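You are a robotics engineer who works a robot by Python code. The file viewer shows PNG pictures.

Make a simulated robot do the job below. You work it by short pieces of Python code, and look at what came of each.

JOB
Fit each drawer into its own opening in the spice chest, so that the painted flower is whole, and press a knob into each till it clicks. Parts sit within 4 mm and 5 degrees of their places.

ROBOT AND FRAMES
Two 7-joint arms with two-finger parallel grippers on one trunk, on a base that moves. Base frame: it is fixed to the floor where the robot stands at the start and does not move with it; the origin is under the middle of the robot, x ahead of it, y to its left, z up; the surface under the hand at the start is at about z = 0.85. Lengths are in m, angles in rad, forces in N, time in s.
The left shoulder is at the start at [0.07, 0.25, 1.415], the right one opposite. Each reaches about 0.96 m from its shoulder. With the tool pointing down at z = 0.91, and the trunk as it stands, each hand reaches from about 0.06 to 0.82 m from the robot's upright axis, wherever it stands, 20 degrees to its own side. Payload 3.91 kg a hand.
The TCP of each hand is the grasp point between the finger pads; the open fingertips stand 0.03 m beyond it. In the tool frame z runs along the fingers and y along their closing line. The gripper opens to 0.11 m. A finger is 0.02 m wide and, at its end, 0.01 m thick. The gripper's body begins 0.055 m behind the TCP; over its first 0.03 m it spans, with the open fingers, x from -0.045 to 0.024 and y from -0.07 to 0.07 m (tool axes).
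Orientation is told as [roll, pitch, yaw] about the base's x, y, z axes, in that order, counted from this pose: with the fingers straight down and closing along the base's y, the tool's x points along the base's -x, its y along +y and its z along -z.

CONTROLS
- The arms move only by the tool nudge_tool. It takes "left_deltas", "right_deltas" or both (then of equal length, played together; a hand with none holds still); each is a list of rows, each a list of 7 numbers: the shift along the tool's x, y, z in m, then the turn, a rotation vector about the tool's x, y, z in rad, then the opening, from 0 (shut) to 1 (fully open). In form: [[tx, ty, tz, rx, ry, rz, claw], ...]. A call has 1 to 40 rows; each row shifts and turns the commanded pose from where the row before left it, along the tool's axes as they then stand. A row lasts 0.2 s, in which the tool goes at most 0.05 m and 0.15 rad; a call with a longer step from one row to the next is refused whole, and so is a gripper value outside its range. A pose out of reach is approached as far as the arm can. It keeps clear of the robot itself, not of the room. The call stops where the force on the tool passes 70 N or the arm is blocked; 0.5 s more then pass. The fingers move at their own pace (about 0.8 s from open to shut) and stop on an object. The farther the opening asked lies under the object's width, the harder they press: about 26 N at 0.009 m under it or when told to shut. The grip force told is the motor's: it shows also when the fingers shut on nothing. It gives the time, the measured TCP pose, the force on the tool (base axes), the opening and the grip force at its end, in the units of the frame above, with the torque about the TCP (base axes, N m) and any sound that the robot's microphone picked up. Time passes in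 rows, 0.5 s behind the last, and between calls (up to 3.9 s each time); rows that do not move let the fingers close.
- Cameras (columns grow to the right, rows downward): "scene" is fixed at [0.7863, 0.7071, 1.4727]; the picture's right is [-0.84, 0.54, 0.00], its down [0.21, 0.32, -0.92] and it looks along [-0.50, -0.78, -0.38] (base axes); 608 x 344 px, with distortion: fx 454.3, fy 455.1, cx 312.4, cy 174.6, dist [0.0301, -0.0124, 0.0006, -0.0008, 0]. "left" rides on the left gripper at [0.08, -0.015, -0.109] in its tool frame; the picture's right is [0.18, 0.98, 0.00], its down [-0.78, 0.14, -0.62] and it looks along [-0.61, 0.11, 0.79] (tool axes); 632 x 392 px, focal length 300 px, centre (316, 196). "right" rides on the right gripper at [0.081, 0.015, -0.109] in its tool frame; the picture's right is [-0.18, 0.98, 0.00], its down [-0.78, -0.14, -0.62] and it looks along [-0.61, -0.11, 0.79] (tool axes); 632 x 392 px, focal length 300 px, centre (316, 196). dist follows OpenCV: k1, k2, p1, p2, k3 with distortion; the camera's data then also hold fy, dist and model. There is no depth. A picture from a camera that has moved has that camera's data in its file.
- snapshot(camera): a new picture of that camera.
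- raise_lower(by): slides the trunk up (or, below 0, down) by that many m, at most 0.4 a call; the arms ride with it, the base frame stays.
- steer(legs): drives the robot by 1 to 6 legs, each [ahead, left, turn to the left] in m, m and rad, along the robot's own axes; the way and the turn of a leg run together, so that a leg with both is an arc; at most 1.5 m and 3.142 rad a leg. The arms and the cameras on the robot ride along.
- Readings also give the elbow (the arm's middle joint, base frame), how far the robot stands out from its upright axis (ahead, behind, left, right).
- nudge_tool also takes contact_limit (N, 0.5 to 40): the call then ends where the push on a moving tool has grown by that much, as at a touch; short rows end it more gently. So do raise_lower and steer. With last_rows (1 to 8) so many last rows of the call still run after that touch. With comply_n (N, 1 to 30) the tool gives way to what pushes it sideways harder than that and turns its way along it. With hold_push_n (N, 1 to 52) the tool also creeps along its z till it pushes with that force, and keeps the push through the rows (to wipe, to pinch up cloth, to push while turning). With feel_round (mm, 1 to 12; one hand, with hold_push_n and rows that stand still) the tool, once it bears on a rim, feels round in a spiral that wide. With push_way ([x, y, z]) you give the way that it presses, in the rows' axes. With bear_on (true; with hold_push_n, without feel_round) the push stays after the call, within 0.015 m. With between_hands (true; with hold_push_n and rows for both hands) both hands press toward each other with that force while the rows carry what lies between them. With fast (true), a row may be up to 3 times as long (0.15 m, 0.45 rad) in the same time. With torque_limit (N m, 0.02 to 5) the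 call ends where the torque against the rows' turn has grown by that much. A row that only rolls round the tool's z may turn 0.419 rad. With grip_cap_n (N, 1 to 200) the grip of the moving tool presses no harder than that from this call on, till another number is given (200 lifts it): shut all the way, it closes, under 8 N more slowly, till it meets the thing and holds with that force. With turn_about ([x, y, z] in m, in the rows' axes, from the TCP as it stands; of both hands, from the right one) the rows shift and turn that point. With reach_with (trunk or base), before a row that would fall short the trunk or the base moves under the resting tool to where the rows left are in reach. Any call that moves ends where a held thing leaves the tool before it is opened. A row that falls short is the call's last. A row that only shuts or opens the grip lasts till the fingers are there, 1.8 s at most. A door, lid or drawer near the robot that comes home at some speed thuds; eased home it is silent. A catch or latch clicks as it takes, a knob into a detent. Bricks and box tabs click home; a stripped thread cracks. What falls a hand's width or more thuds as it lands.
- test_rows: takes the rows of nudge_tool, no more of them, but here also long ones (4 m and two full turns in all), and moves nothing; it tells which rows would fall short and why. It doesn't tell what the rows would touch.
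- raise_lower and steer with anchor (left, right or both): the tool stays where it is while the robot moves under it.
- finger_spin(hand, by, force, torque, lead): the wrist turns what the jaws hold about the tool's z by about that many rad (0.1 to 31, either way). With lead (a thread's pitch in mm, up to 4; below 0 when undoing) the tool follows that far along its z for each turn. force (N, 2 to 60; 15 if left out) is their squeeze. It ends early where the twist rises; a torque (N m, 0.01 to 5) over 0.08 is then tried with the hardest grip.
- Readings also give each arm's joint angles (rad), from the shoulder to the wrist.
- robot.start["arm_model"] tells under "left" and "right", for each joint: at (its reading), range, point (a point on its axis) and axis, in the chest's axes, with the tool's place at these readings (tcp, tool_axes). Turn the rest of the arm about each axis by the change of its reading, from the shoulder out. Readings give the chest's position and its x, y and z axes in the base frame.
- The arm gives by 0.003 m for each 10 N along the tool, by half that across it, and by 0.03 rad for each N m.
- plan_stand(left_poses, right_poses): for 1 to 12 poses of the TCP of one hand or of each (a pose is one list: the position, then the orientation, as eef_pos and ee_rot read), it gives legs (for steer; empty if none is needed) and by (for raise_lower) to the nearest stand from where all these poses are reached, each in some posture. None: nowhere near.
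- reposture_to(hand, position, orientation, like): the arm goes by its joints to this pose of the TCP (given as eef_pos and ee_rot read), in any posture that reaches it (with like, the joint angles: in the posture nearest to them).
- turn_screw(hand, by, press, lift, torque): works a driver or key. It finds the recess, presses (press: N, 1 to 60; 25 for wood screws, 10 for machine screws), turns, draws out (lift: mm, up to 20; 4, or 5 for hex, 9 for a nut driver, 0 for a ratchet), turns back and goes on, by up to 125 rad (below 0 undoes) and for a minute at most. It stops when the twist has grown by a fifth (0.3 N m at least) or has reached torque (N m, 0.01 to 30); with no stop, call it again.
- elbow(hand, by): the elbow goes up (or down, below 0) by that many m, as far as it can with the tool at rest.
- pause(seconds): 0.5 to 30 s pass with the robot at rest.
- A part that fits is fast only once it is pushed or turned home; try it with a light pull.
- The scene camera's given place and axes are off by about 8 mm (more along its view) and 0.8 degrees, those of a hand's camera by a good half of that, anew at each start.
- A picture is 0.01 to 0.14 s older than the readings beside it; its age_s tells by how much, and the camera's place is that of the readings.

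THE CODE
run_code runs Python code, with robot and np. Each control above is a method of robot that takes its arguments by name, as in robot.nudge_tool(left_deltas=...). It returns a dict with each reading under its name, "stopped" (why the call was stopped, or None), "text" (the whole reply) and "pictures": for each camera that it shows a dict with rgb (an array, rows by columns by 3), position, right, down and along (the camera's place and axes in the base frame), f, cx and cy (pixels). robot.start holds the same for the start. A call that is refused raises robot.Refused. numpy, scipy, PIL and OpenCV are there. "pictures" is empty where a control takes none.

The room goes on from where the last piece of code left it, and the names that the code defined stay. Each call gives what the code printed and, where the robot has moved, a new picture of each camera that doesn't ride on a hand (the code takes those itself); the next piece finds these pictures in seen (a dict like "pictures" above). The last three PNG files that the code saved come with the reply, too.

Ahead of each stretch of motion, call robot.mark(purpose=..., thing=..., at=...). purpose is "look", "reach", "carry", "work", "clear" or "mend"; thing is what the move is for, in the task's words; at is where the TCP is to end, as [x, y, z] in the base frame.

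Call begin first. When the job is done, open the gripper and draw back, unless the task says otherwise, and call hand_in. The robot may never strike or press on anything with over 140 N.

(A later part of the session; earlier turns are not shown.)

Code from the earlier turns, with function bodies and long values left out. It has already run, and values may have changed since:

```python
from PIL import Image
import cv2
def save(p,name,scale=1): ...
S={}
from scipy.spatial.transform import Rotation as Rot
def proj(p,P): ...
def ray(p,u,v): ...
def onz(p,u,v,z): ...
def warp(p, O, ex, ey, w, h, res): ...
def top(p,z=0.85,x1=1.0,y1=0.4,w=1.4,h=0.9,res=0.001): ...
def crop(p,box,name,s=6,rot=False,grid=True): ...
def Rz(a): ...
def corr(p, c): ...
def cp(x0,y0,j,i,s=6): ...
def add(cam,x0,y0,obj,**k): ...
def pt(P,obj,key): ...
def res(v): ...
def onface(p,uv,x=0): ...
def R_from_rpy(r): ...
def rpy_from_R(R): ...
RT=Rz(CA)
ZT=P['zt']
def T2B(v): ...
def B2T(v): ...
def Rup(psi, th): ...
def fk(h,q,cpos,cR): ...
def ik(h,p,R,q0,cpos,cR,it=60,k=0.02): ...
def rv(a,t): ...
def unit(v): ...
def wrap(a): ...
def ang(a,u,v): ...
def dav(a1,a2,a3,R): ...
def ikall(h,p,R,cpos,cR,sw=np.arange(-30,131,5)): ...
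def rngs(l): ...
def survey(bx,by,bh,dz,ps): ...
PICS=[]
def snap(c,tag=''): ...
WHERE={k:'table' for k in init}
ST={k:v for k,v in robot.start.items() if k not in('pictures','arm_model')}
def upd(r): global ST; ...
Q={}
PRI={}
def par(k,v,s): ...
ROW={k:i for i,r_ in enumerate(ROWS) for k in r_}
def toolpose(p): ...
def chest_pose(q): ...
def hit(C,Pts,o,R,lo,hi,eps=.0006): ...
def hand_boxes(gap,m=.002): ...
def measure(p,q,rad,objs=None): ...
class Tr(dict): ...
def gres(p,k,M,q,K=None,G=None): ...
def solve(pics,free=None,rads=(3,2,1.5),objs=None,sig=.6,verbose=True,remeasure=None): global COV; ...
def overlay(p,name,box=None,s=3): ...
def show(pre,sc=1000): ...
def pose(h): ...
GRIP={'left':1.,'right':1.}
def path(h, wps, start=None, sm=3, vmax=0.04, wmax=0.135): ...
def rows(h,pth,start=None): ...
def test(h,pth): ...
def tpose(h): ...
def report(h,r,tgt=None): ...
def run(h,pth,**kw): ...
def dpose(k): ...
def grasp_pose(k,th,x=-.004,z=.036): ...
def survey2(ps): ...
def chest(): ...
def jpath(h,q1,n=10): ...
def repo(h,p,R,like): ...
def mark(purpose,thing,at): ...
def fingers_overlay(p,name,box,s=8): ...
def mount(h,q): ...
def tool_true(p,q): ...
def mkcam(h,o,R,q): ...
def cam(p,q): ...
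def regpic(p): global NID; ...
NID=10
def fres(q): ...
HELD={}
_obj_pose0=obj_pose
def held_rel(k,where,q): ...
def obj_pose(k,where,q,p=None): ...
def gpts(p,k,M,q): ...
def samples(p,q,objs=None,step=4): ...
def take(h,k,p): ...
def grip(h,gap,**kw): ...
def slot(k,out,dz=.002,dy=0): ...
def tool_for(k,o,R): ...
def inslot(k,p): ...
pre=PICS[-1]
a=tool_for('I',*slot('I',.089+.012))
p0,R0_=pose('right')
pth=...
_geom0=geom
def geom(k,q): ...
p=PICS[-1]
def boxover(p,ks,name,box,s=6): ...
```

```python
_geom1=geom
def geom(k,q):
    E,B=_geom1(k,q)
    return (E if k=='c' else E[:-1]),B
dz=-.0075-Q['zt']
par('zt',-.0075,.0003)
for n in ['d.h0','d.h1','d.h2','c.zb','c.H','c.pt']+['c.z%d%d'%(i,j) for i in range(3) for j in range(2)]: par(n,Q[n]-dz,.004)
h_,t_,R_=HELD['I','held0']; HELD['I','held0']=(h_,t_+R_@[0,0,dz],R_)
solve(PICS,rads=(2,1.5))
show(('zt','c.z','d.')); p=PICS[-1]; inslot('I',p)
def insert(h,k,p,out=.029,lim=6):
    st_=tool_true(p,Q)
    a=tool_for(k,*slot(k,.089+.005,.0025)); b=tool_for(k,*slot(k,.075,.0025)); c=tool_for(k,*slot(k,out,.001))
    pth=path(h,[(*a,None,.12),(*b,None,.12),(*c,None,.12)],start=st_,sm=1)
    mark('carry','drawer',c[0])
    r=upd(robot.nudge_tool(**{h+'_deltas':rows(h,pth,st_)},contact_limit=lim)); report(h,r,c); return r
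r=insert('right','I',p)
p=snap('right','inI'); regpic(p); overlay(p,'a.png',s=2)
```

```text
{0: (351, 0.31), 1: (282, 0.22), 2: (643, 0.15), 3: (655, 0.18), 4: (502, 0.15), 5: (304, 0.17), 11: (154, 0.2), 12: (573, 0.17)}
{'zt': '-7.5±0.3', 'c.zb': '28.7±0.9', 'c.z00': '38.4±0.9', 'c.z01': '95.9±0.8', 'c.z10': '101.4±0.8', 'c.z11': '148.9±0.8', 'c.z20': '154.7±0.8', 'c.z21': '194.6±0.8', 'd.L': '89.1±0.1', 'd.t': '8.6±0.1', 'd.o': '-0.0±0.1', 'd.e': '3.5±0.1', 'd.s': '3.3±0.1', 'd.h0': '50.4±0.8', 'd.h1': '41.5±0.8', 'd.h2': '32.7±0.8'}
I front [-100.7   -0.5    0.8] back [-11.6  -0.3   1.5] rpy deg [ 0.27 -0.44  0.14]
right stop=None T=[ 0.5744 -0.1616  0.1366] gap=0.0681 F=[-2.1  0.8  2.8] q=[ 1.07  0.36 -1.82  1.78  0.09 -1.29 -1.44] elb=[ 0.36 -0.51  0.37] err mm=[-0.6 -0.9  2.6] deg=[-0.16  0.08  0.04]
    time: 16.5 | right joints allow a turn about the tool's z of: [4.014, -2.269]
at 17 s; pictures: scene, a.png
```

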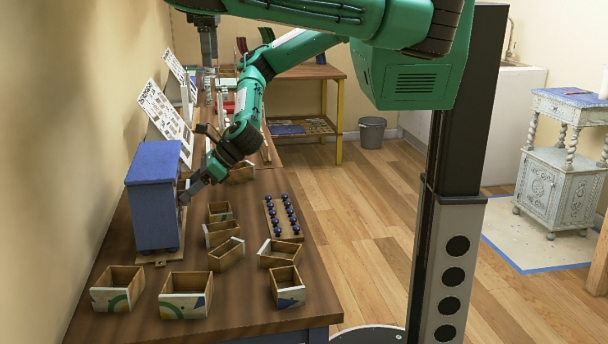

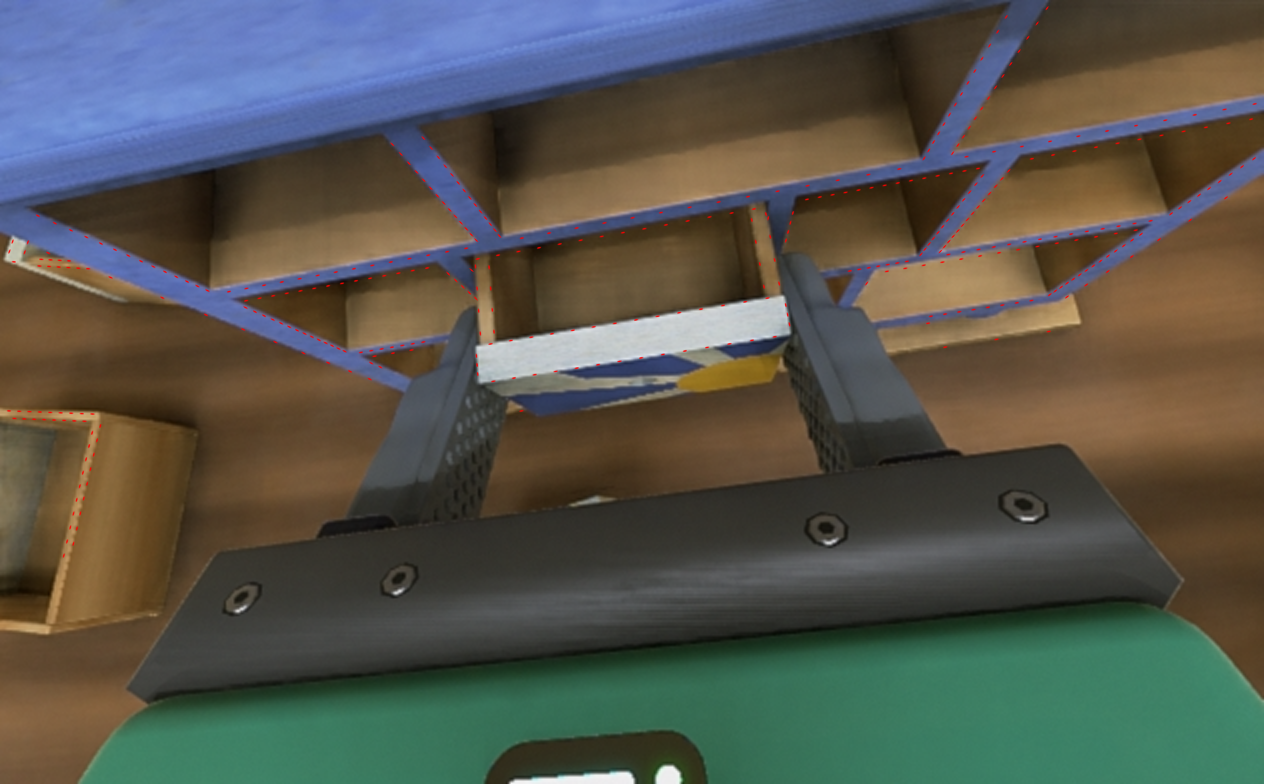

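```python
p=PICS[-1]
solve(PICS,rads=(4,3,2,1.5),remeasure=[p]); inslot('I',p); show(('zt','c.X','c.z','d.h','right','p%d'%p['id']))
def set_in(k,X=0):
    wh='in%d'%NID; WHERE[k]=wh
    for n,v,s in [('X',X,.003),('Y',0,.001),('Z',0,.0002),('a',0,.01)]: par(k+'.'+wh+'.'+n,v,s)
def push_home(h,k,out=.029,lim=5):
    p0,R0_=pose(h); w=Q[k+'.w']; o,Rc=slot(k,0,0); ex=Rc[:,0]
    tip=max((R0_@[s*.01,0,.03])@ex for s in (1,-1))
    back=p0+ex*((o-p0)@ex-out-tip-.005)
    mark('clear','drawer',back)
    pth=[(p0,R0_,(w+.008)/.11)]; GRIP[h]=(w+.008)/.11
    pth+=path(h,[(back,R0_,None,.4)],sm=1)
    pth+=[(back,R0_,max(0,w-.028)/.11)]
    run(h,pth)
    end=back+ex*(.005+out+.005)
    mark('work','drawer',end-ex*.005)
    r=run(h,path(h,[(end,R0_,None,.12)],sm=1),contact_limit=lim)
    print('tip beyond face mm',((pose(h)[0]-o)@ex+tip)*1000)
    set_in(k); return r
r=push_home('right','I')
p=snap('right','homeI'); regpic(p); overlay(p,'a.png',s=2)
```

```text
{0: (351, 0.32), 1: (282, 0.22), 2: (643, 0.15), 3: (655, 0.18), 4: (502, 0.15), 5: (304, 0.17), 11: (154, 0.2), 12: (573, 0.18), 13: (411, 0.22)}
I front [-30.3  -0.5   2.6] back [58.8 -0.5  2.4] rpy deg [-0.04  0.11  0.  ]
{'zt': '-7.5±0.3', 'c.X': '608.3±0.4', 'c.zb': '28.5±0.9', 'c.z00': '38.2±0.8', 'c.z01': '95.8±0.8', 'c.z10': '101.2±0.8', 'c.z11': '148.9±0.8', 'c.z20': '154.5±0.8', 'c.z21': '194.4±0.8', 'd.h0': '50.3±0.8', 'd.h1': '41.3±0.8', 'd.h2': '32.5±0.8', 'right.0': '-0.8±0.2', 'right.1': '-0.4±0.3', 'right.2': '3.7±0.8', 'right.3': '3.4±0.9', 'right.4': '-2.2±0.8', 'right.5': '5.1±1.0', 'right.f': '-0.9±1.2', 'right.blum': '256.5±33.6', 'right.bblue': '752.1±52.7', 'p13.0': '-0.7±0.2', 'p13.1': '-0.0±0.2', 'p13.2': '0.2±0.3', 'p13.3': '0.3±1.0', 'p13.4': '-0.4±1.1', 'p13.5': '1.0±0.8'}
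right stop=None T=[ 0.5457 -0.1621  0.1331] gap=0.0400 F=[-0.4 -0.5  0.2] q=[ 1.05  0.38 -1.83  1.85  0.06 -1.35 -1.42] elb=[ 0.35 -0.51  0.36] err mm=[ 0.7 -0.5 -3.5] deg=[-0.    0.   -0.06]
    time: 18.7 | right joints allow a turn about the tool's z of: [4.189, -2.269]
right stop=stopped in row 10 (right hand): the force on the tool changed by as much as was asked; the commanded pose now lies on the row's line, as far along as the tool got T=[ 0.5779 -0.1602  0.1378] gap=0.0400 F=[-0.   0.3 -0.3] q=[ 1.09  0.35 -1.82  1.78  0.11 -1.28 -1.44] elb=[ 0.36 -0.51  0.38] err mm=[-6.1  1.5  1.2] deg=[0.04 0.11 0.04]
    time: 21.2 | right joints allow a turn about the tool's z of: [4.014, -2.269] | stopped in row 10 (right hand): the force on the tool changed by as much as was asked; the commanded pose now lies on the row's line, as far along as the tool got
tip beyond face mm -1.108122251786123
at 21 s; pictures: scene, a.png
```

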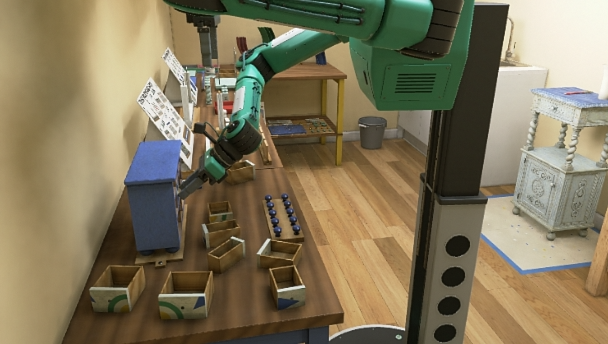

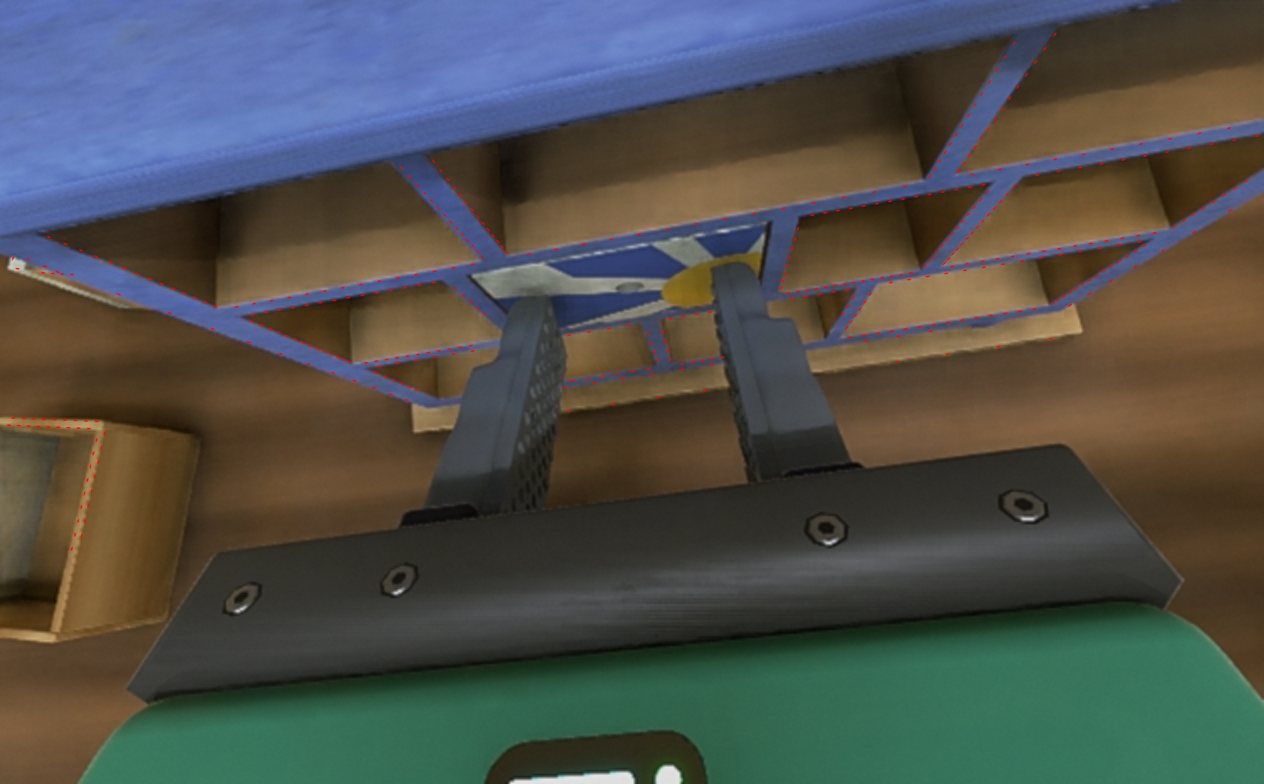

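```python
p=PICS[-1]
solve(PICS,rads=(3,2,1.5),remeasure=[p])
def face(p,name,y0=.13,w=.26,z1=.21,h=.19,res=.0002,x=0,marks=True):
    o,R=chest_pose(Q); K=cam(p,Q)
    im=warp(K|{'rgb':p['rgb']},o+R@[x,y0,z1],-R[:,1],[0,0,-1],w,h,res).copy()
    if marks:
        for k in 'ABCDEFGHIJ':
            for y in (Q['c.%sl'%k],Q['c.%sr'%k]):
                for z in (Q['c.z%d0'%ROW[k]],Q['c.z%d1'%ROW[k]]): cv2.drawMarker(im,(int(round((y0-y)/res)),int(round((z1-z)/res))),(255,0,0),cv2.MARKER_CROSS,12,1)
    Image.fromarray(im).save(name); return im
face(p,'a.png',y0=.08,w=.11,z1=.165,h=.08,res=.0001)
crop(p,(220,95,410,185),'b.png',8)
crop(PICS[-2],(220,85,410,215),'c.png',8)
```

```text
{0: (351, 0.32), 1: (282, 0.21), 2: (643, 0.16), 3: (655, 0.18), 4: (502, 0.16), 5: (304, 0.17), 11: (154, 0.2), 12: (573, 0.18), 13: (411, 0.21), 14: (418, 0.21)}
at 21 s; pictures: a.png, b.png, c.png
```

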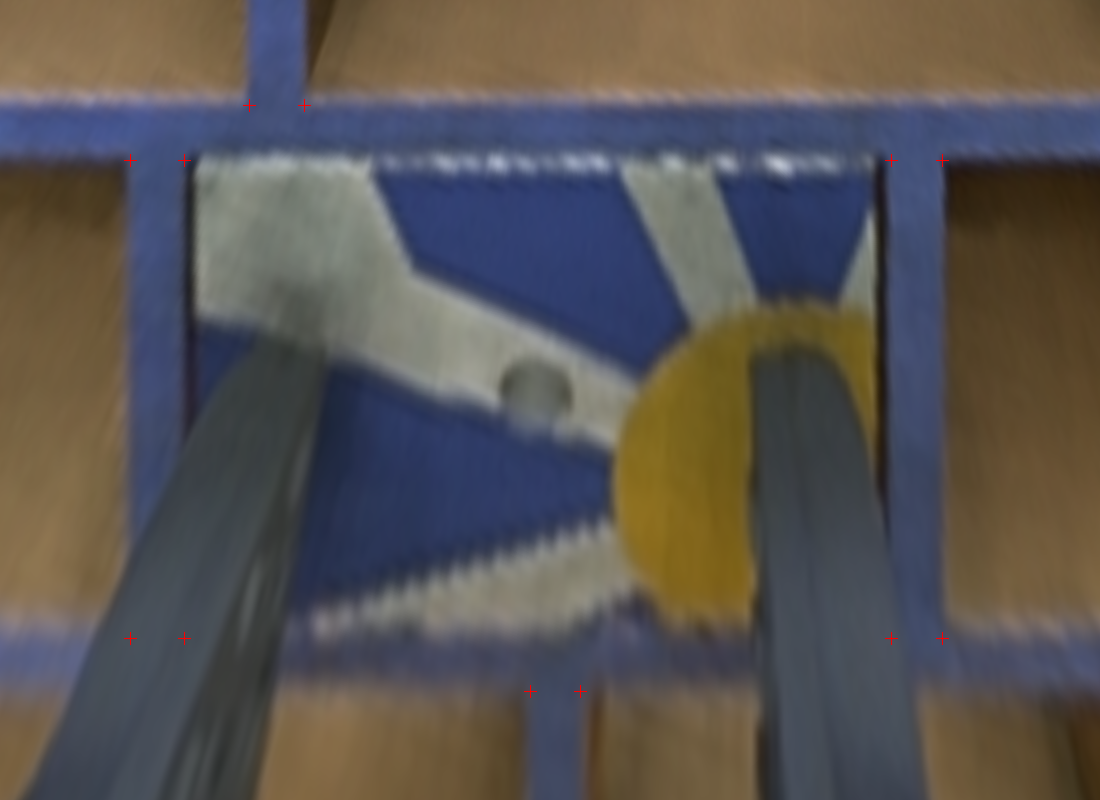

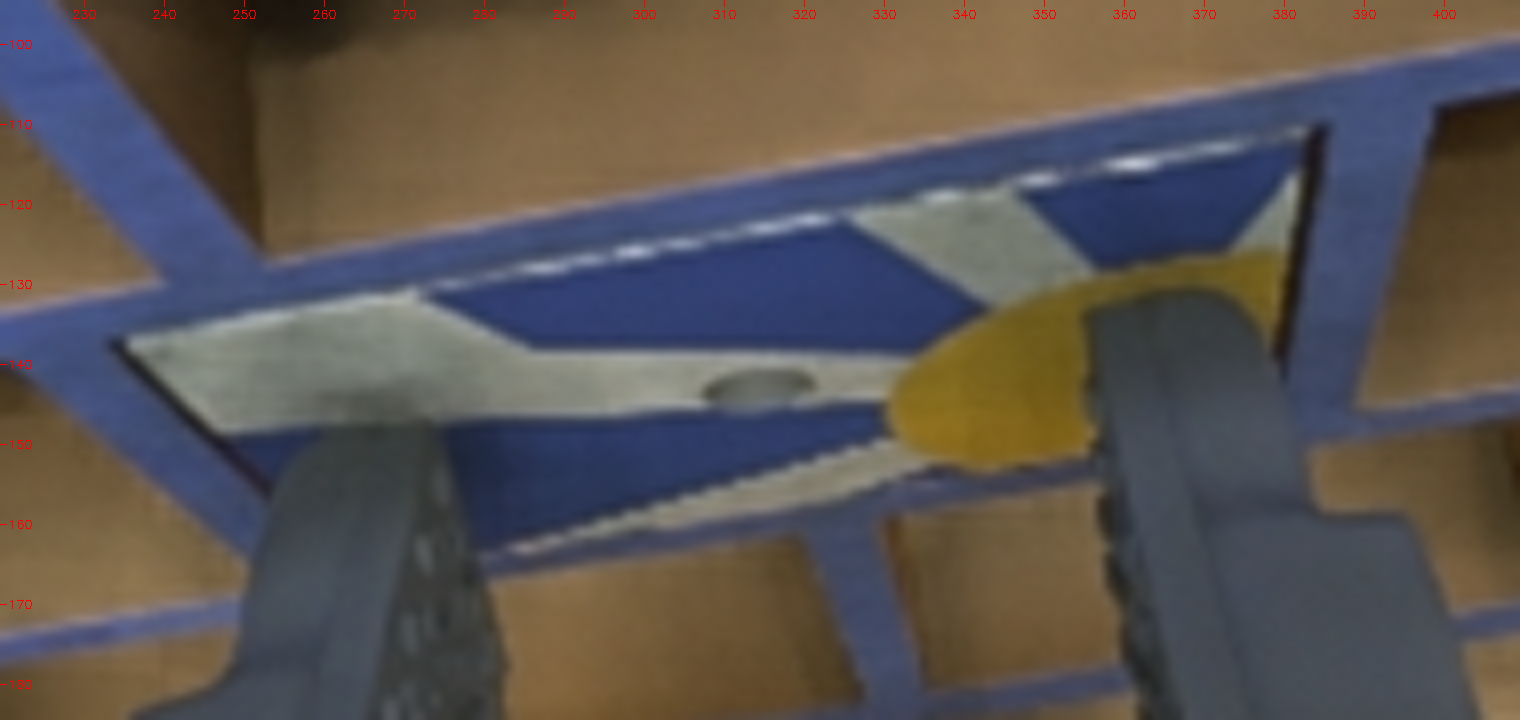

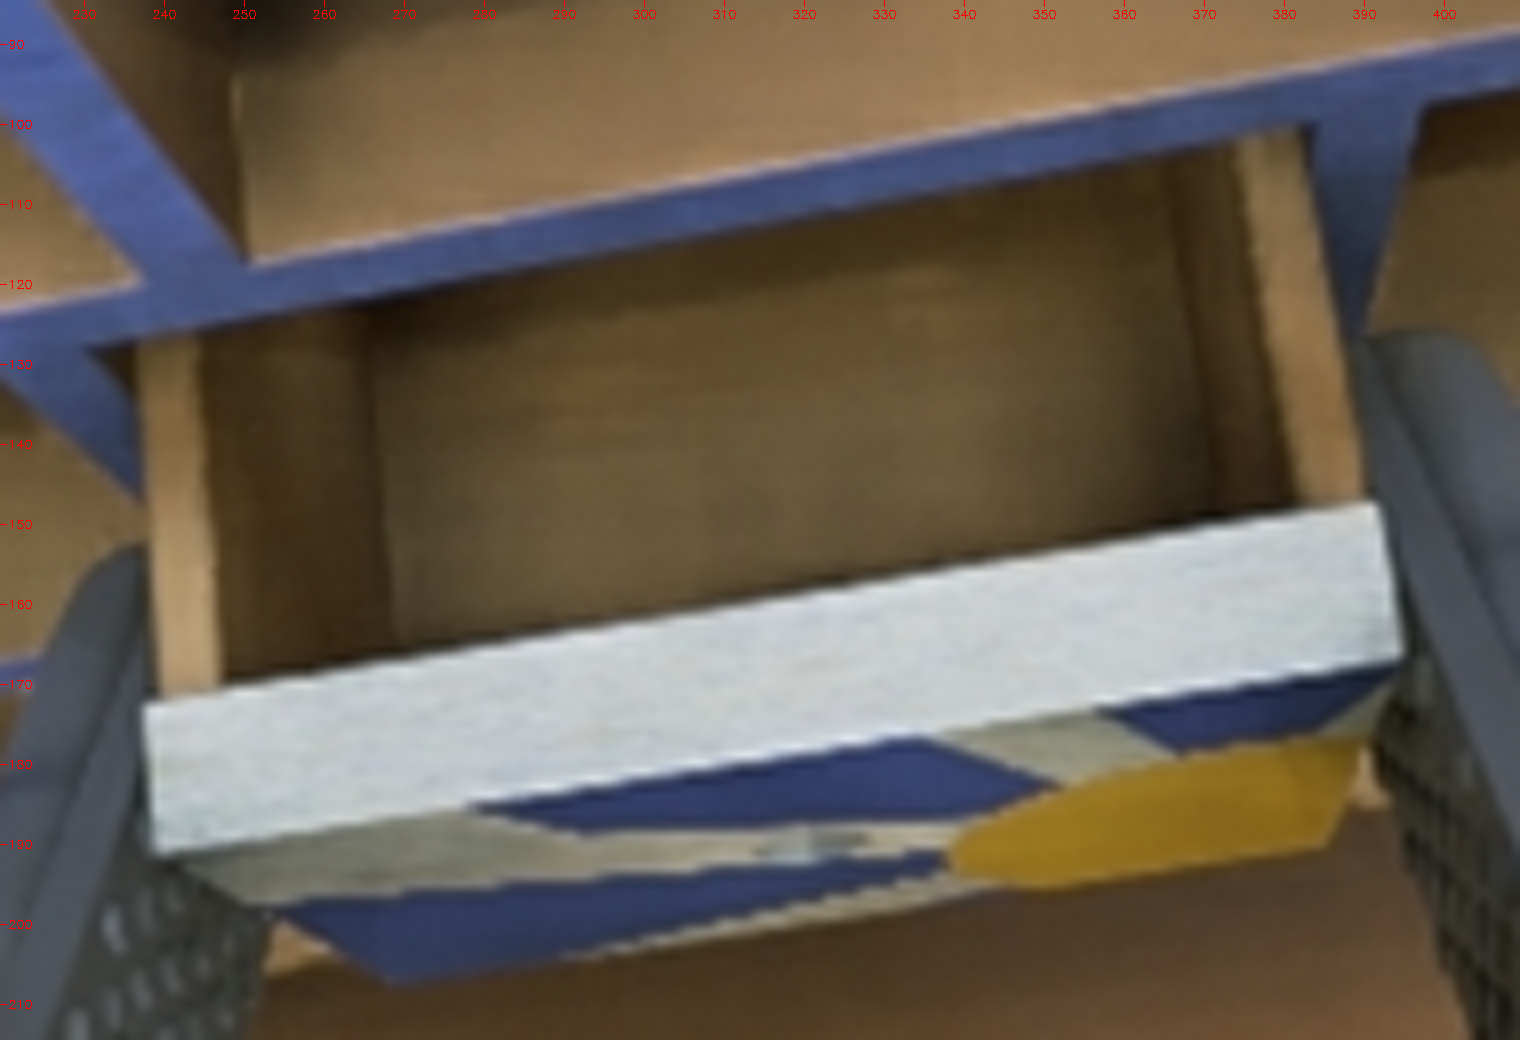

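```python
def hand_model(h,gap):
    g=gap/2; s_=1 if h=='right' else -1
    B=[('body',(-.025,-.071,-.112),(.025,.071,-.055)),('block',(-.046,-.045,-.115),(-.024,.045,-.055)),('cam',(.066,s_*.017-.02,-.138),(.104,s_*.017+.02,-.1)),('stalk',(.03,-.03,-.155),(.08,.03,-.115)),('neck',(-.036,-.036,-.16),(.036,.036,-.11)),('wrist',(-.05,-.05,-.235),(.05,.05,-.15))]
    for s in (1,-1):
        for y0,y1,z0,z1 in [(g,g+.011,.005,.03),(g,g+.018,-.055,.005)]: B.append(('finger',(-.01,min(s*y0,s*y1),z0),(.01,max(s*y0,s*y1),z1)))
    return B
def boxpts(lo,hi,st=.006):
    ax=[np.linspace(a,b,max(2,int(np.ceil((b-a)/st))+1)) for a,b in zip(lo,hi)]
    G=np.stack(np.meshgrid(*ax,indexing='ij'),-1).reshape(-1,3)
    return G[((G<=np.array(lo)+1e-9)|(G>=np.array(hi)-1e-9)).any(1)]
KNOBS_LEFT=True
def world_boxes(skip=()):
    W=[]; o,R=chest_pose(Q); W+=[('chest',o,R,lo,hi) for lo,hi in geom('c',Q)[1]]
    W+=[('plate',o,R,(-.007,-.172,0),(.1,.172,.012))]
    for k,wh in WHERE.items():
        if wh.startswith('table') and k not in skip:
            o,R=dpose(k); w=Q[k+'.w']/2; W.append((k,o,R,(0,-w,0),(.089,w,Q['d.h%d'%ROW[k]]+.005)))
    o=T2B([0,0,Q['zt']])
    W+=[('table',o,RT,(.27,-2,-.05),(.82,.22,0)),('wall',o,RT,(.815,-2,0),(1,2,2)),('sheet',o,RT,(.58,-1.1,0),(.82,-.615,.33)),('racks',o,RT,(.28,-1.1,0),(.6,-.64,.08))]
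    if KNOBS_LEFT: W.append(('knobs',o,RT,(.295,-.315,0),(.383,-.068,.048)))
    return W
def clear(h,poses,skip=(),held=None,th=.012,ign=()):
    W=world_boxes(skip); worst={}
    for i,(p,R,g) in enumerate(poses):
        parts=[(n,boxpts(lo,hi)@R.T+p) for n,lo,hi in hand_model(h,max(g*.11,Q[held+'.w'] if held else 0))]
        if held:
            t,Rr=held_rel(held,WHERE[held],Q); w=Q[held+'.w']/2
            parts.append(('held',(boxpts((0,-w,0),(.089,w,Q['d.h%d'%ROW[held]]+.004))@Rr.T+t)@R.T+p))
        for n,X in parts:
            for m,o,Rb,lo,hi in W:
                if (n,m) in ign: continue
                a=(X-o)@Rb; d=np.maximum(np.array(lo)-a,a-np.array(hi)); d=(np.linalg.norm(np.maximum(d,0),axis=1)+np.minimum(d.max(1),0)).min()
                if d<th and d<worst.get((n,m),(9,))[0]: worst[n,m]=(d,i)
    print('clearance',{k:(round(v[0]*1000,1),v[1]) for k,v in worst.items()},'of',len(poses))
p=seen['scene']; p=dict(p,cam='scene'); K=cam(p,Q); x0,y0,x1,y1,s=160,90,310,215,8
im=cv2.resize(p['rgb'].astype(np.uint8)[y0:y1,x0:x1],None,fx=s,fy=s,interpolation=cv2.INTER_CUBIC)
im=np.clip(255*(im/255.)**.7,0,255).astype(np.uint8)
o,R=pose('right')
for n,lo,hi in hand_model('right',.04):
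    uv=(proj(K,boxpts(lo,hi,1)@R.T+o)-[x0,y0]+.5)*s
    cv2.polylines(im,[cv2.convexHull(uv.astype(np.int32))],True,(255,0,0),1)
Image.fromarray(im).save('a.png')
for th in (15,25,35):
    a=grasp_pose('H',th,x=.004,z=.036); print('H',th); clear('right',[(*a,(Q['H.w']+.02)/.11)],skip='H')
for th,x in ((0,.006),(0,.012),(0,.02),(-8,.012),(5,.012)):
    a=grasp_pose('F',th,x=x,z=.05); print('F',th,x); clear('left',[(*a,(Q['F.w']+.02)/.11)],skip='F',th=.02)
```

```text
H 15
clearance {('finger', 'table'): (np.float64(4.4), 0)} of 1
H 25
clearance {('wrist', 'chest'): (np.float64(-4.1), 0), ('finger', 'table'): (np.float64(4.6), 0)} of 1
H 35
clearance {('wrist', 'chest'): (np.float64(-4.7), 0), ('finger', 'table'): (np.float64(5.7), 0)} of 1
F 0 0.006
clearance {('block', 'chest'): (np.float64(9.6), 0), ('neck', 'chest'): (np.float64(11.6), 0), ('wrist', 'chest'): (np.float64(-1.8), 0)} of 1
F 0 0.012
clearance {('block', 'chest'): (np.float64(15.5), 0), ('neck', 'chest'): (np.float64(17.5), 0), ('wrist', 'chest'): (np.float64(1.1), 0)} of 1
F 0 0.02
clearance {('wrist', 'chest'): (np.float64(9.0), 0)} of 1
F -8 0.012
clearance {('finger', 'table'): (np.float64(18.9), 0)} of 1
F 5 0.012
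clearance {('block', 'chest'): (np.float64(5.8), 0), ('neck', 'chest'): (np.float64(3.9), 0), ('wrist', 'chest'): (np.float64(-3.0), 0), ('finger', 'table'): (np.float64(19.2), 0)} of 1
at 21 s; pictures: a.png
```

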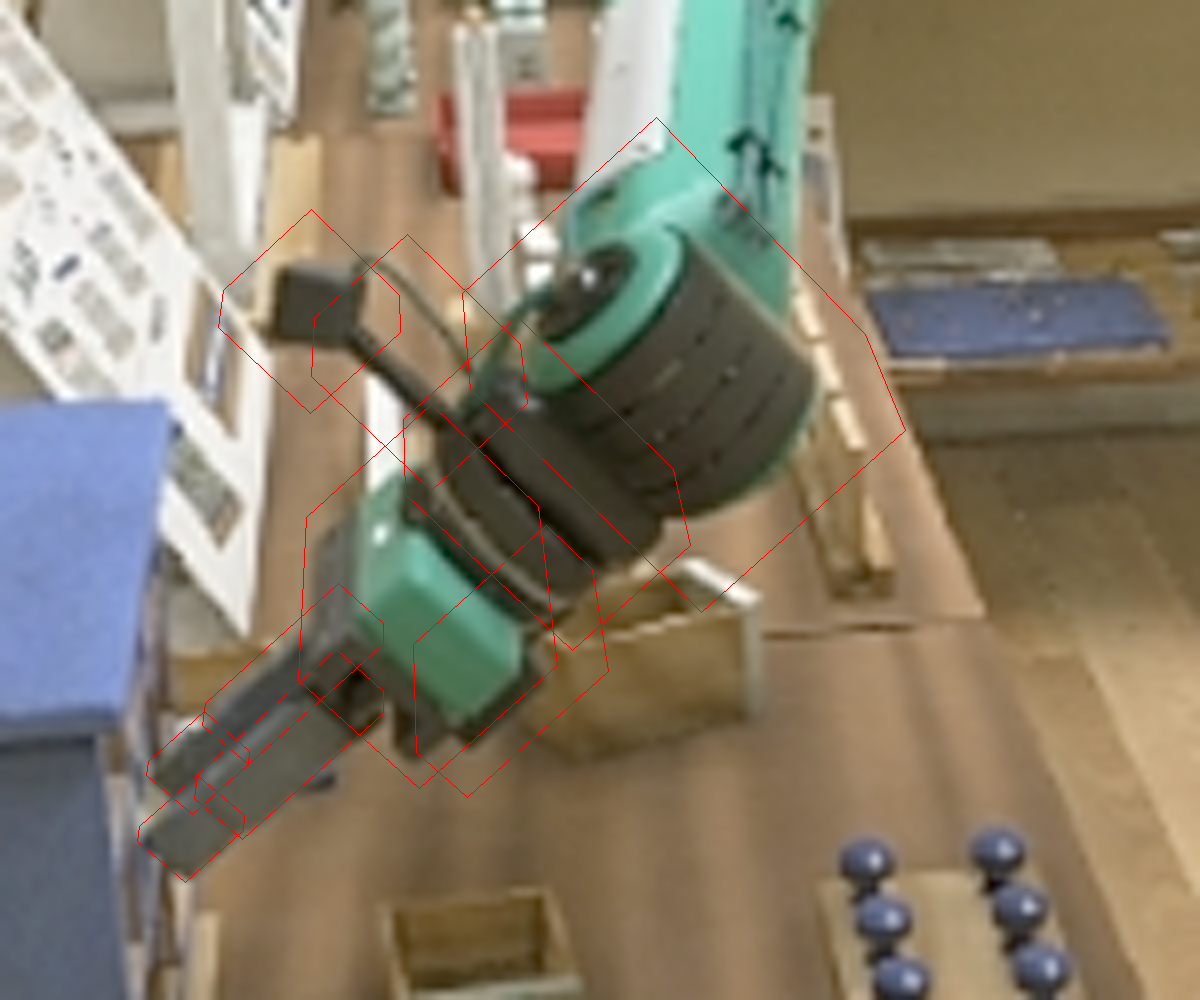

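```python
def insert(h,k,p,out=.029,lim=6):
    st_=tool_true(p,Q)
    a=tool_for(k,*slot(k,.089+.005,.004)); b=tool_for(k,*slot(k,.075,.004)); c=tool_for(k,*slot(k,out,.003))
    pth=path(h,[(*a,None,.12),(*b,None,.12),(*c,None,.12)],start=st_,sm=1)
    mark('carry','drawer',c[0])
    r=upd(robot.nudge_tool(**{h+'_deltas':rows(h,pth,st_)},contact_limit=lim)); report(h,r,c); return r
ZT0=Q['zt']
def TP(x,y,z): return T2B([x,y,z+ZT0])
GP={}
GP['H']=grasp_pose('H',15,x=.005,z=.041); gp,gR=GP['H']
p0,R0_=pose('right')
hov=gp+[0,0,.05]
pth=path('right',[(p0+RT@[-.03,0,0],R0_,None,.6),(TP(.52,-.33,.14),Rup(-30,30),.08),(TP(.575,-.46,.12),Rup(-68,15),.108),(hov,gR,.108,.6)])
clear('right',pth,th=.02); print(test('right',pth))
a=slot('H',.101,.004); o,Rd=dpose('H'); t=Rd.T@(gp-o); Rr=Rd.T@gR
ins=(a[0]+a[1]@t,a[1]@Rr)
survey2([('right','H',gp,gR),('right','ins',*ins),('right','push',ins[0]+RT@[.07,0,0],Rup(0,35))])
pth2=path('right',[(p0+RT@[-.03,0,0],R0_,None,.6),(TP(.52,-.33,.14),Rup(-30,30),.08),(gp,gR,.108),(gp+[0,0,.1],gR,None),(*ins,None),(ins[0]+RT@[.07,0,0],Rup(0,35),None)],sm=1)
print(len(pth2),test('right',pth2))
```

```text
clearance {('finger', 'chest'): (np.float64(6.2), 0), ('body', 'chest'): (np.float64(13.2), 9)} of 16
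every row is in reach
right H j6+ -30..-10,45..130 j6- -30..130
      40 [ 0.53  0.37 -0.61  1.26  0.31 -1.55 -1.58] [ 0.23 -0.5   0.24]
      70 [ 0.78  0.55 -1.15  1.26  0.7  -1.39 -1.3 ] [ 0.27 -0.57  0.32]
      70 [ 0.78  0.55 -1.15  1.26 -2.44  1.39  1.84] [ 0.27 -0.57  0.32]
      100 [ 1.13  0.59 -1.78  1.26  1.06 -1.15 -1.09] [ 0.32 -0.58  0.41]
      100 [ 1.13  0.59 -1.78  1.26 -2.08  1.15  2.05] [ 0.32 -0.58  0.41]
right ins j6+ 45..130 j6- 30..130
      40 [ 0.48  0.17 -0.8   1.9   0.32 -1.89 -2.39] [ 0.23 -0.42  0.21]
      70 [ 0.84  0.39 -1.23  1.9   0.69 -1.67 -2.  ] [ 0.31 -0.51  0.31]
      70 [ 0.84  0.39 -1.23  1.9  -2.45  1.67  1.14] [ 0.31 -0.51  0.31]
      100 [ 1.28  0.43 -1.74  1.9   0.96 -1.35 -1.7 ] [ 0.38 -0.53  0.45]
      100 [ 1.28  0.43 -1.74  1.9  -2.18  1.35  1.44] [ 0.38 -0.53  0.45]
right push j6+ 75..130 j6- 10..130
      40 [ 0.45  0.17 -0.79  1.83  0.06 -1.55 -2.45] [ 0.22 -0.42  0.21]
      70 [ 0.8   0.38 -1.23  1.83  0.34 -1.46 -2.03] [ 0.3  -0.51  0.3 ]
      100 [ 1.23  0.41 -1.74  1.83  0.56 -1.27 -1.64] [ 0.37 -0.53  0.43]
      100 [ 1.23  0.41 -1.74  1.83 -2.58  1.27  1.51] [ 0.37 -0.53  0.43]
28 every row is in reach
at 21 s; pictures: scene
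```

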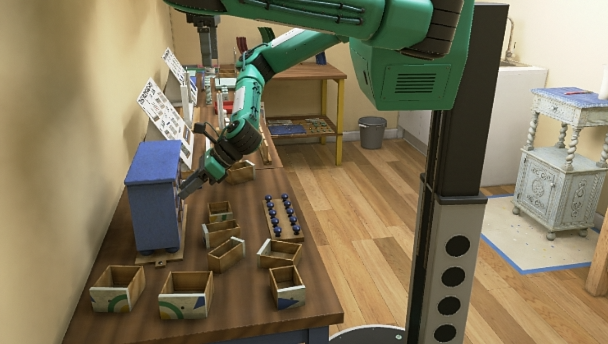

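```python
pth=path('right',[(p0+RT@[-.035,0,0],R0_,None,.6),(TP(.51,-.34,.14),Rup(-30,30),.08),(TP(.57,-.465,.12),Rup(-68,15),.108),(hov,gR,.108,.6)])
clear('right',pth,th=.02)
mark('reach','drawer',gp)
run('right',pth)
p=snap('right','hovH'); solve(PICS,rads=(3,2,1.5),remeasure=[p]); show(('H.',)); overlay(p,'a.png',s=2)
GP['F']=grasp_pose('F',-3,x=.008,z=.06); gp,gR=GP['F']
o,Rd=dpose('F'); t=Rd.T@(gp-o); Rr=Rd.T@gR
def tool_slot(k,out,dz=.004):
    o,Rd=dpose(k); gp,gR=GP[k]; a=slot(k,out,dz); return a[0]+a[1]@Rd.T@(gp-o),a[1]@Rd.T@gR
ins=tool_slot('F',.101)
survey2([('left','F',gp,gR),('left','ins',*ins),('left','push',TP(.588,-.094,.147),Rup(0,30))])
hov=gp+RT@[-.02,0,.06]
pth=path('left',[(hov+RT@[-.015,0,.1],gR,.072),(hov,gR,None,.6)])
clear('left',pth+[(gp,gR,.072/.11)],th=.025,skip='F'); print(test('left',pth))
pth2=path('left',[(gp,gR,.072),(TP(.44,-.1,.17),Rup(270,0),None),(*ins,None),(ins[0]+RT@[.06,0,0],ins[1],None),(TP(.54,-.094,.147),Rup(0,30),None),(TP(.588,-.094,.147),Rup(0,30),None)],sm=0.01,wmax=.149,vmax=.2)
print(len(pth2),test('left',pth2))
```

```text
clearance {('finger', 'chest'): (np.float64(6.0), 0)} of 17
right stop=None T=[ 0.604  -0.4585  0.082 ] gap=0.1070 F=[-0.1 -0.3 -0.4] q=[ 1.    0.65 -1.43  1.39  0.91 -1.38 -1.16] elb=[ 0.29 -0.6   0.38] err mm=[ 0.7 -1.  -1.5] deg=[ 0.17 -0.01  0.06]
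    time: 25.6 | right joints allow a turn about the tool's z of: [5.061, -1.92]
{0: (351, 0.32), 1: (282, 0.21), 2: (643, 0.16), 3: (655, 0.18), 4: (502, 0.16), 5: (304, 0.17), 11: (154, 0.2), 12: (573, 0.18), 13: (411, 0.22), 14: (418, 0.21), 15: (43, 0.24)}
{'H.w': '85.7±0.2', 'H.table.X': '602.2±0.4', 'H.table.Y': '-452.8±0.3', 'H.table.a': '-1286.9±2.8'}
left F j6+ 45..130 j6- -5..130
      40 [ 0.43  0.14 -0.76  1.51  0.34 -1.71  1.07] [0.3  0.17 0.2 ]
      70 [ 0.72  0.33 -1.23  1.51  0.73 -1.52  1.38] [0.39 0.23 0.27]
      70 [ 0.72  0.33 -1.23  1.51 -2.41  1.52 -1.76] [0.39 0.23 0.27]
      100 [ 1.09  0.36 -1.75  1.51  1.05 -1.23  1.62] [0.46 0.23 0.38]
      100 [ 1.09  0.36 -1.75  1.51 -2.09  1.23 -1.52] [0.46 0.23 0.38]
left ins j6+ 50..130 j6- 50..130
      70 [ 0.85  0.42 -1.22  1.75  0.98 -1.7  -1.82] [0.42 0.26 0.32]
      70 [ 0.85  0.42 -1.22  1.75 -2.16  1.7   1.32] [0.42 0.26 0.32]
      100 [ 1.27  0.45 -1.75  1.75  1.29 -1.33 -1.65] [0.48 0.26 0.44]
      100 [ 1.27  0.45 -1.75  1.75 -1.85  1.33  1.49] [0.48 0.26 0.44]
left push j6+ -5..0,75..130 j6- -5..130
      40 [ 0.4   0.2  -0.76  1.77  0.01 -1.59 -2.24] [0.29 0.2  0.2 ]
      70 [ 0.74  0.41 -1.22  1.77  0.32 -1.53 -1.83] [0.39 0.26 0.28]
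      100 [ 1.16  0.44 -1.75  1.77  0.58 -1.34 -1.45] [0.47 0.26 0.41]
      100 [ 1.16  0.44 -1.75  1.77 -2.56  1.34  1.69] [0.47 0.26 0.41]
clearance {('block', 'chest'): (np.float64(14.4), 14), ('neck', 'chest'): (np.float64(20.9), 14), ('wrist', 'chest'): (np.float64(5.0), 14)} of 15
every row is in reach
27 every row is in reach
at 26 s; pictures: scene, a.png
```

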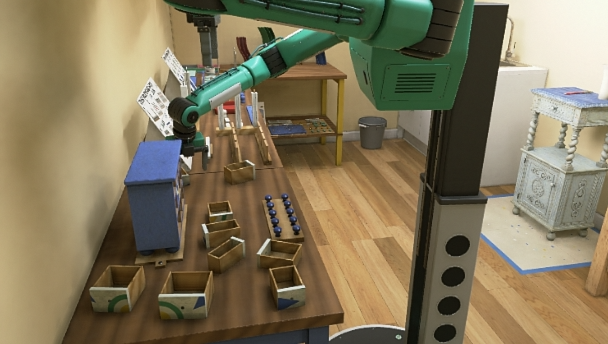

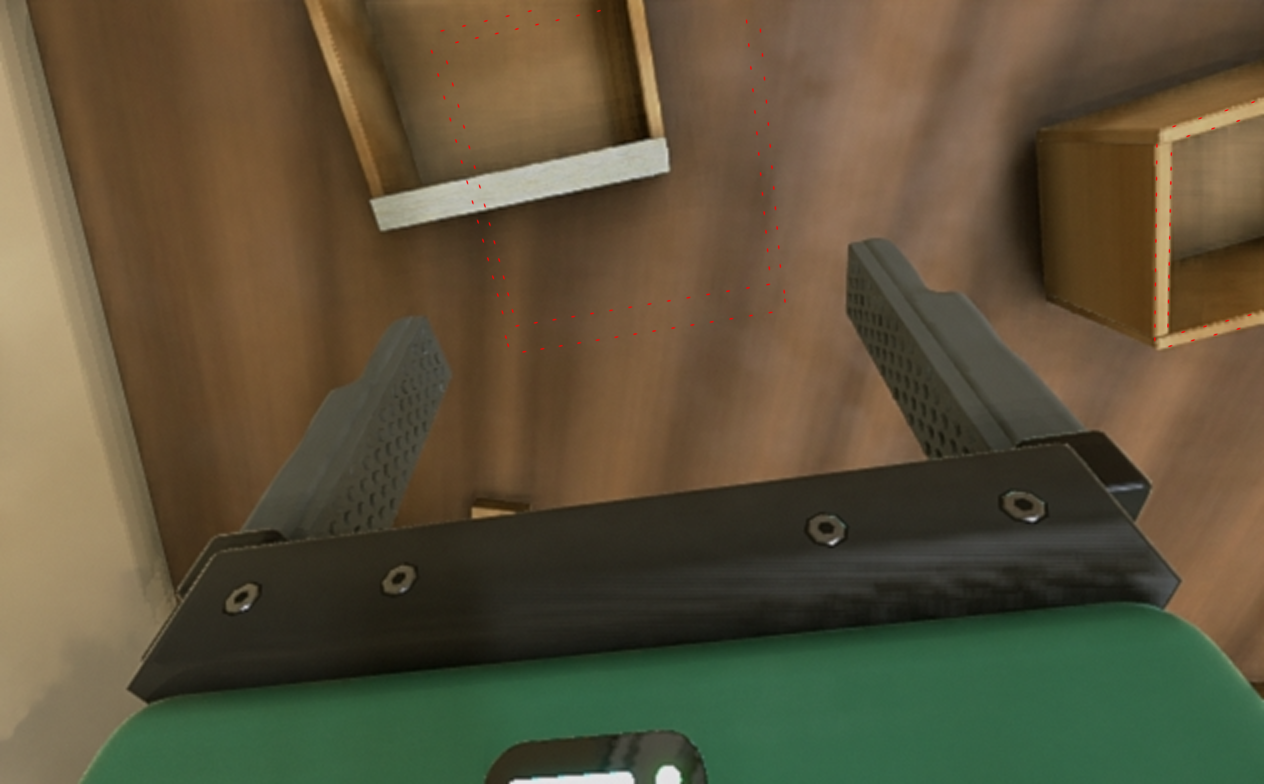

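```python
p=PICS[-1]; K=cam(p,Q); z=ZT+Q['zt']+Q['d.h2']+Q['d.e']
a=B2T(onz(K,*cp(0,0,381,231,2),z)); b=B2T(onz(K,*cp(0,0,669,171,2),z)); print(a,b,np.linalg.norm(a-b))
m=(a+b)/2; d=a-b; psi=np.arctan2(d[1],d[0])-np.pi/2; print(m,np.degrees(psi))
def newtable(k,X,Y,a):
    wh='table%d'%NID; WHERE[k]=wh
    for n,v,s in [('X',X,.01),('Y',Y,.01),('a',a,.1)]: par(k+'.'+wh+'.'+n,v,s)
    return wh
p['placed']['H']=newtable('H',m[0],m[1],psi)
solve(PICS,rads=(4,3,2,1.5),remeasure=[p]); show(('H.','p%d'%p['id']))
for q_ in PICS:
    K=cam(q_,Q); print(q_['tag'],q_['cam'],[proj(K,obj_pose('H',wh,Q)[0]+[0,0,.02]).round() for wh in('table',WHERE['H'])])
s1=robot.snapshot(camera='scene')['pictures']['scene']
im=np.concatenate([cv2.resize(x['rgb'].astype(np.uint8)[130:290,160:310],None,fx=5,fy=5,interpolation=cv2.INTER_CUBIC) for x in (S['scene'],s1)],1)
Image.fromarray(im).save('a.png')
l1=snap('left','wait'); regpic(l1); overlay(l1,'b.png',s=2)
```

```text
[ 0.6822 -0.4744  0.028 ] [ 0.6008 -0.4998  0.028 ] 0.08526690016550403
[ 0.6415 -0.4871  0.028 ] -72.69030850508628
{0: (351, 0.31), 1: (282, 0.21), 2: (643, 0.16), 3: (655, 0.18), 4: (502, 0.15), 5: (304, 0.16), 11: (154, 0.2), 12: (573, 0.18), 13: (411, 0.22), 14: (418, 0.21), 15: (104, 0.26)}
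{'H.w': '85.7±0.2', 'H.table.X': '602.2±0.4', 'H.table.Y': '-452.8±0.3', 'H.table.a': '-1286.8±2.8', 'p15.0': '-0.3±0.4', 'p15.1': '0.4±0.4', 'p15.2': '-0.4±0.3', 'p15.3': '-1.2±1.6', 'p15.4': '0.0±1.7', 'p15.5': '0.8±1.6', 'H.table15.X': '641.6±0.4', 'H.table15.Y': '-487.2±0.4', 'H.table15.a': '-1268.8±3.0'}
start scene [array([188., 184.]), array([176., 181.])]
start left [array([-136., -145.]), array([-162., -126.])]
start right [array([195.,  63.]), array([175.,  85.])]
stand left [array([166.,  82.]), array([153., 102.])]
stand right [array([421., 153.]), array([405., 175.])]
hiI right [array([488.,   1.]), array([540., -18.])]
preI right [array([ 592., -143.]), array([ 687., -182.])]
insI right [array([684.,  50.]), array([713.,  -1.])]
inI right [array([716., 131.]), array([745.,  76.])]
homeI right [array([716., 137.]), array([746.,  82.])]
hovH right [array([322., 159.]), array([265.,  98.])]
at 26 s; pictures: a.png, b.png
```

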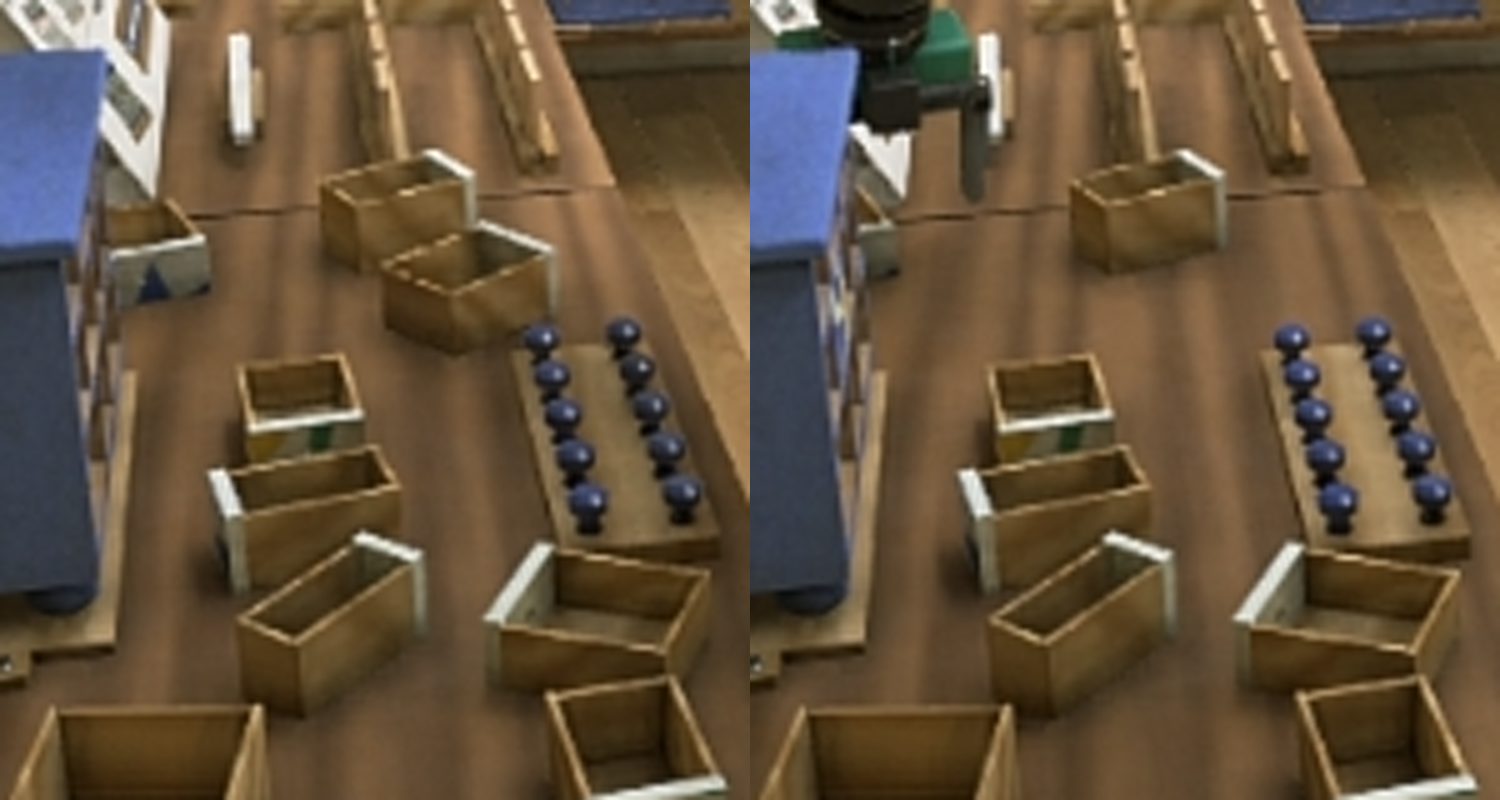

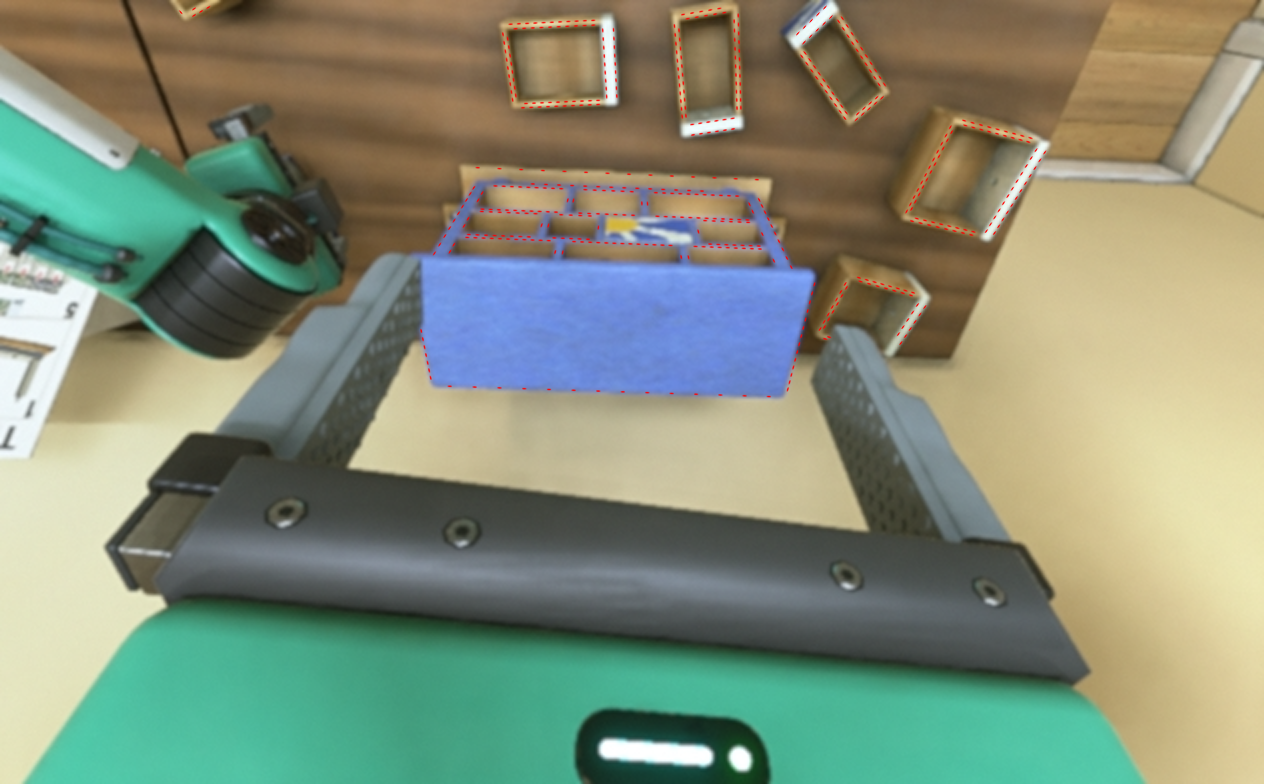

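```python
PICS.pop()
gp,gR=GP['F']; hov=gp+RT@[-.02,0,.05]
pth=path('left',[(hov+RT@[-.015,0,.1],gR,.072),(hov,gR,None,.6)])
mark('reach','drawer',gp)
run('left',pth)
p=snap('left','hovF'); regpic(p); overlay(p,'b.png',s=2)
solve(PICS,rads=(5,3,2,1.5),remeasure=[p]); show(('F.','left','p%d'%p['id'])); overlay(p,'a.png',s=2)
```

```text
left stop=None T=[ 0.5219 -0.1083  0.1042] gap=0.0722 F=[ 0.4 -0.4 -0.7] q=[ 1.26  0.38 -1.88  1.69 -2.    1.22 -1.37] elb=[0.49 0.24 0.44] err mm=[-2.  -0.3  1.8] deg=[-0.05 -0.34  0.01]
    time: 29.8 | left joints allow a turn about the tool's z of: [1.745, -5.061]
{0: (351, 0.32), 1: (282, 0.24), 2: (643, 0.17), 3: (655, 0.2), 4: (502, 0.15), 5: (304, 0.17), 11: (154, 0.21), 12: (573, 0.18), 13: (411, 0.22), 14: (418, 0.2), 15: (104, 0.24), 17: (437, 0.17)}
{'F.w': '50.0±0.1', 'F.table.X': '551.5±0.4', 'F.table.Y': '-106.4±0.3', 'F.table.a': '3326.9±2.0', 'left.0': '-0.3±0.3', 'left.1': '-1.8±0.4', 'left.2': '-3.3±0.9', 'left.3': '4.1±1.3', 'left.4': '2.8±1.3', 'left.5': '0.5±1.2', 'left.f': '1.1±1.3', 'left.blum': '506.0±29.9', 'left.bblue': '948.7±44.7', 'p17.0': '-0.4±0.3', 'p17.1': '-0.2±0.3', 'p17.2': '-0.5±0.3', 'p17.3': '-0.4±1.2', 'p17.4': '-0.0±1.4', 'p17.5': '-0.2±1.1'}
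at 30 s; pictures: scene, b.png, a.png
```

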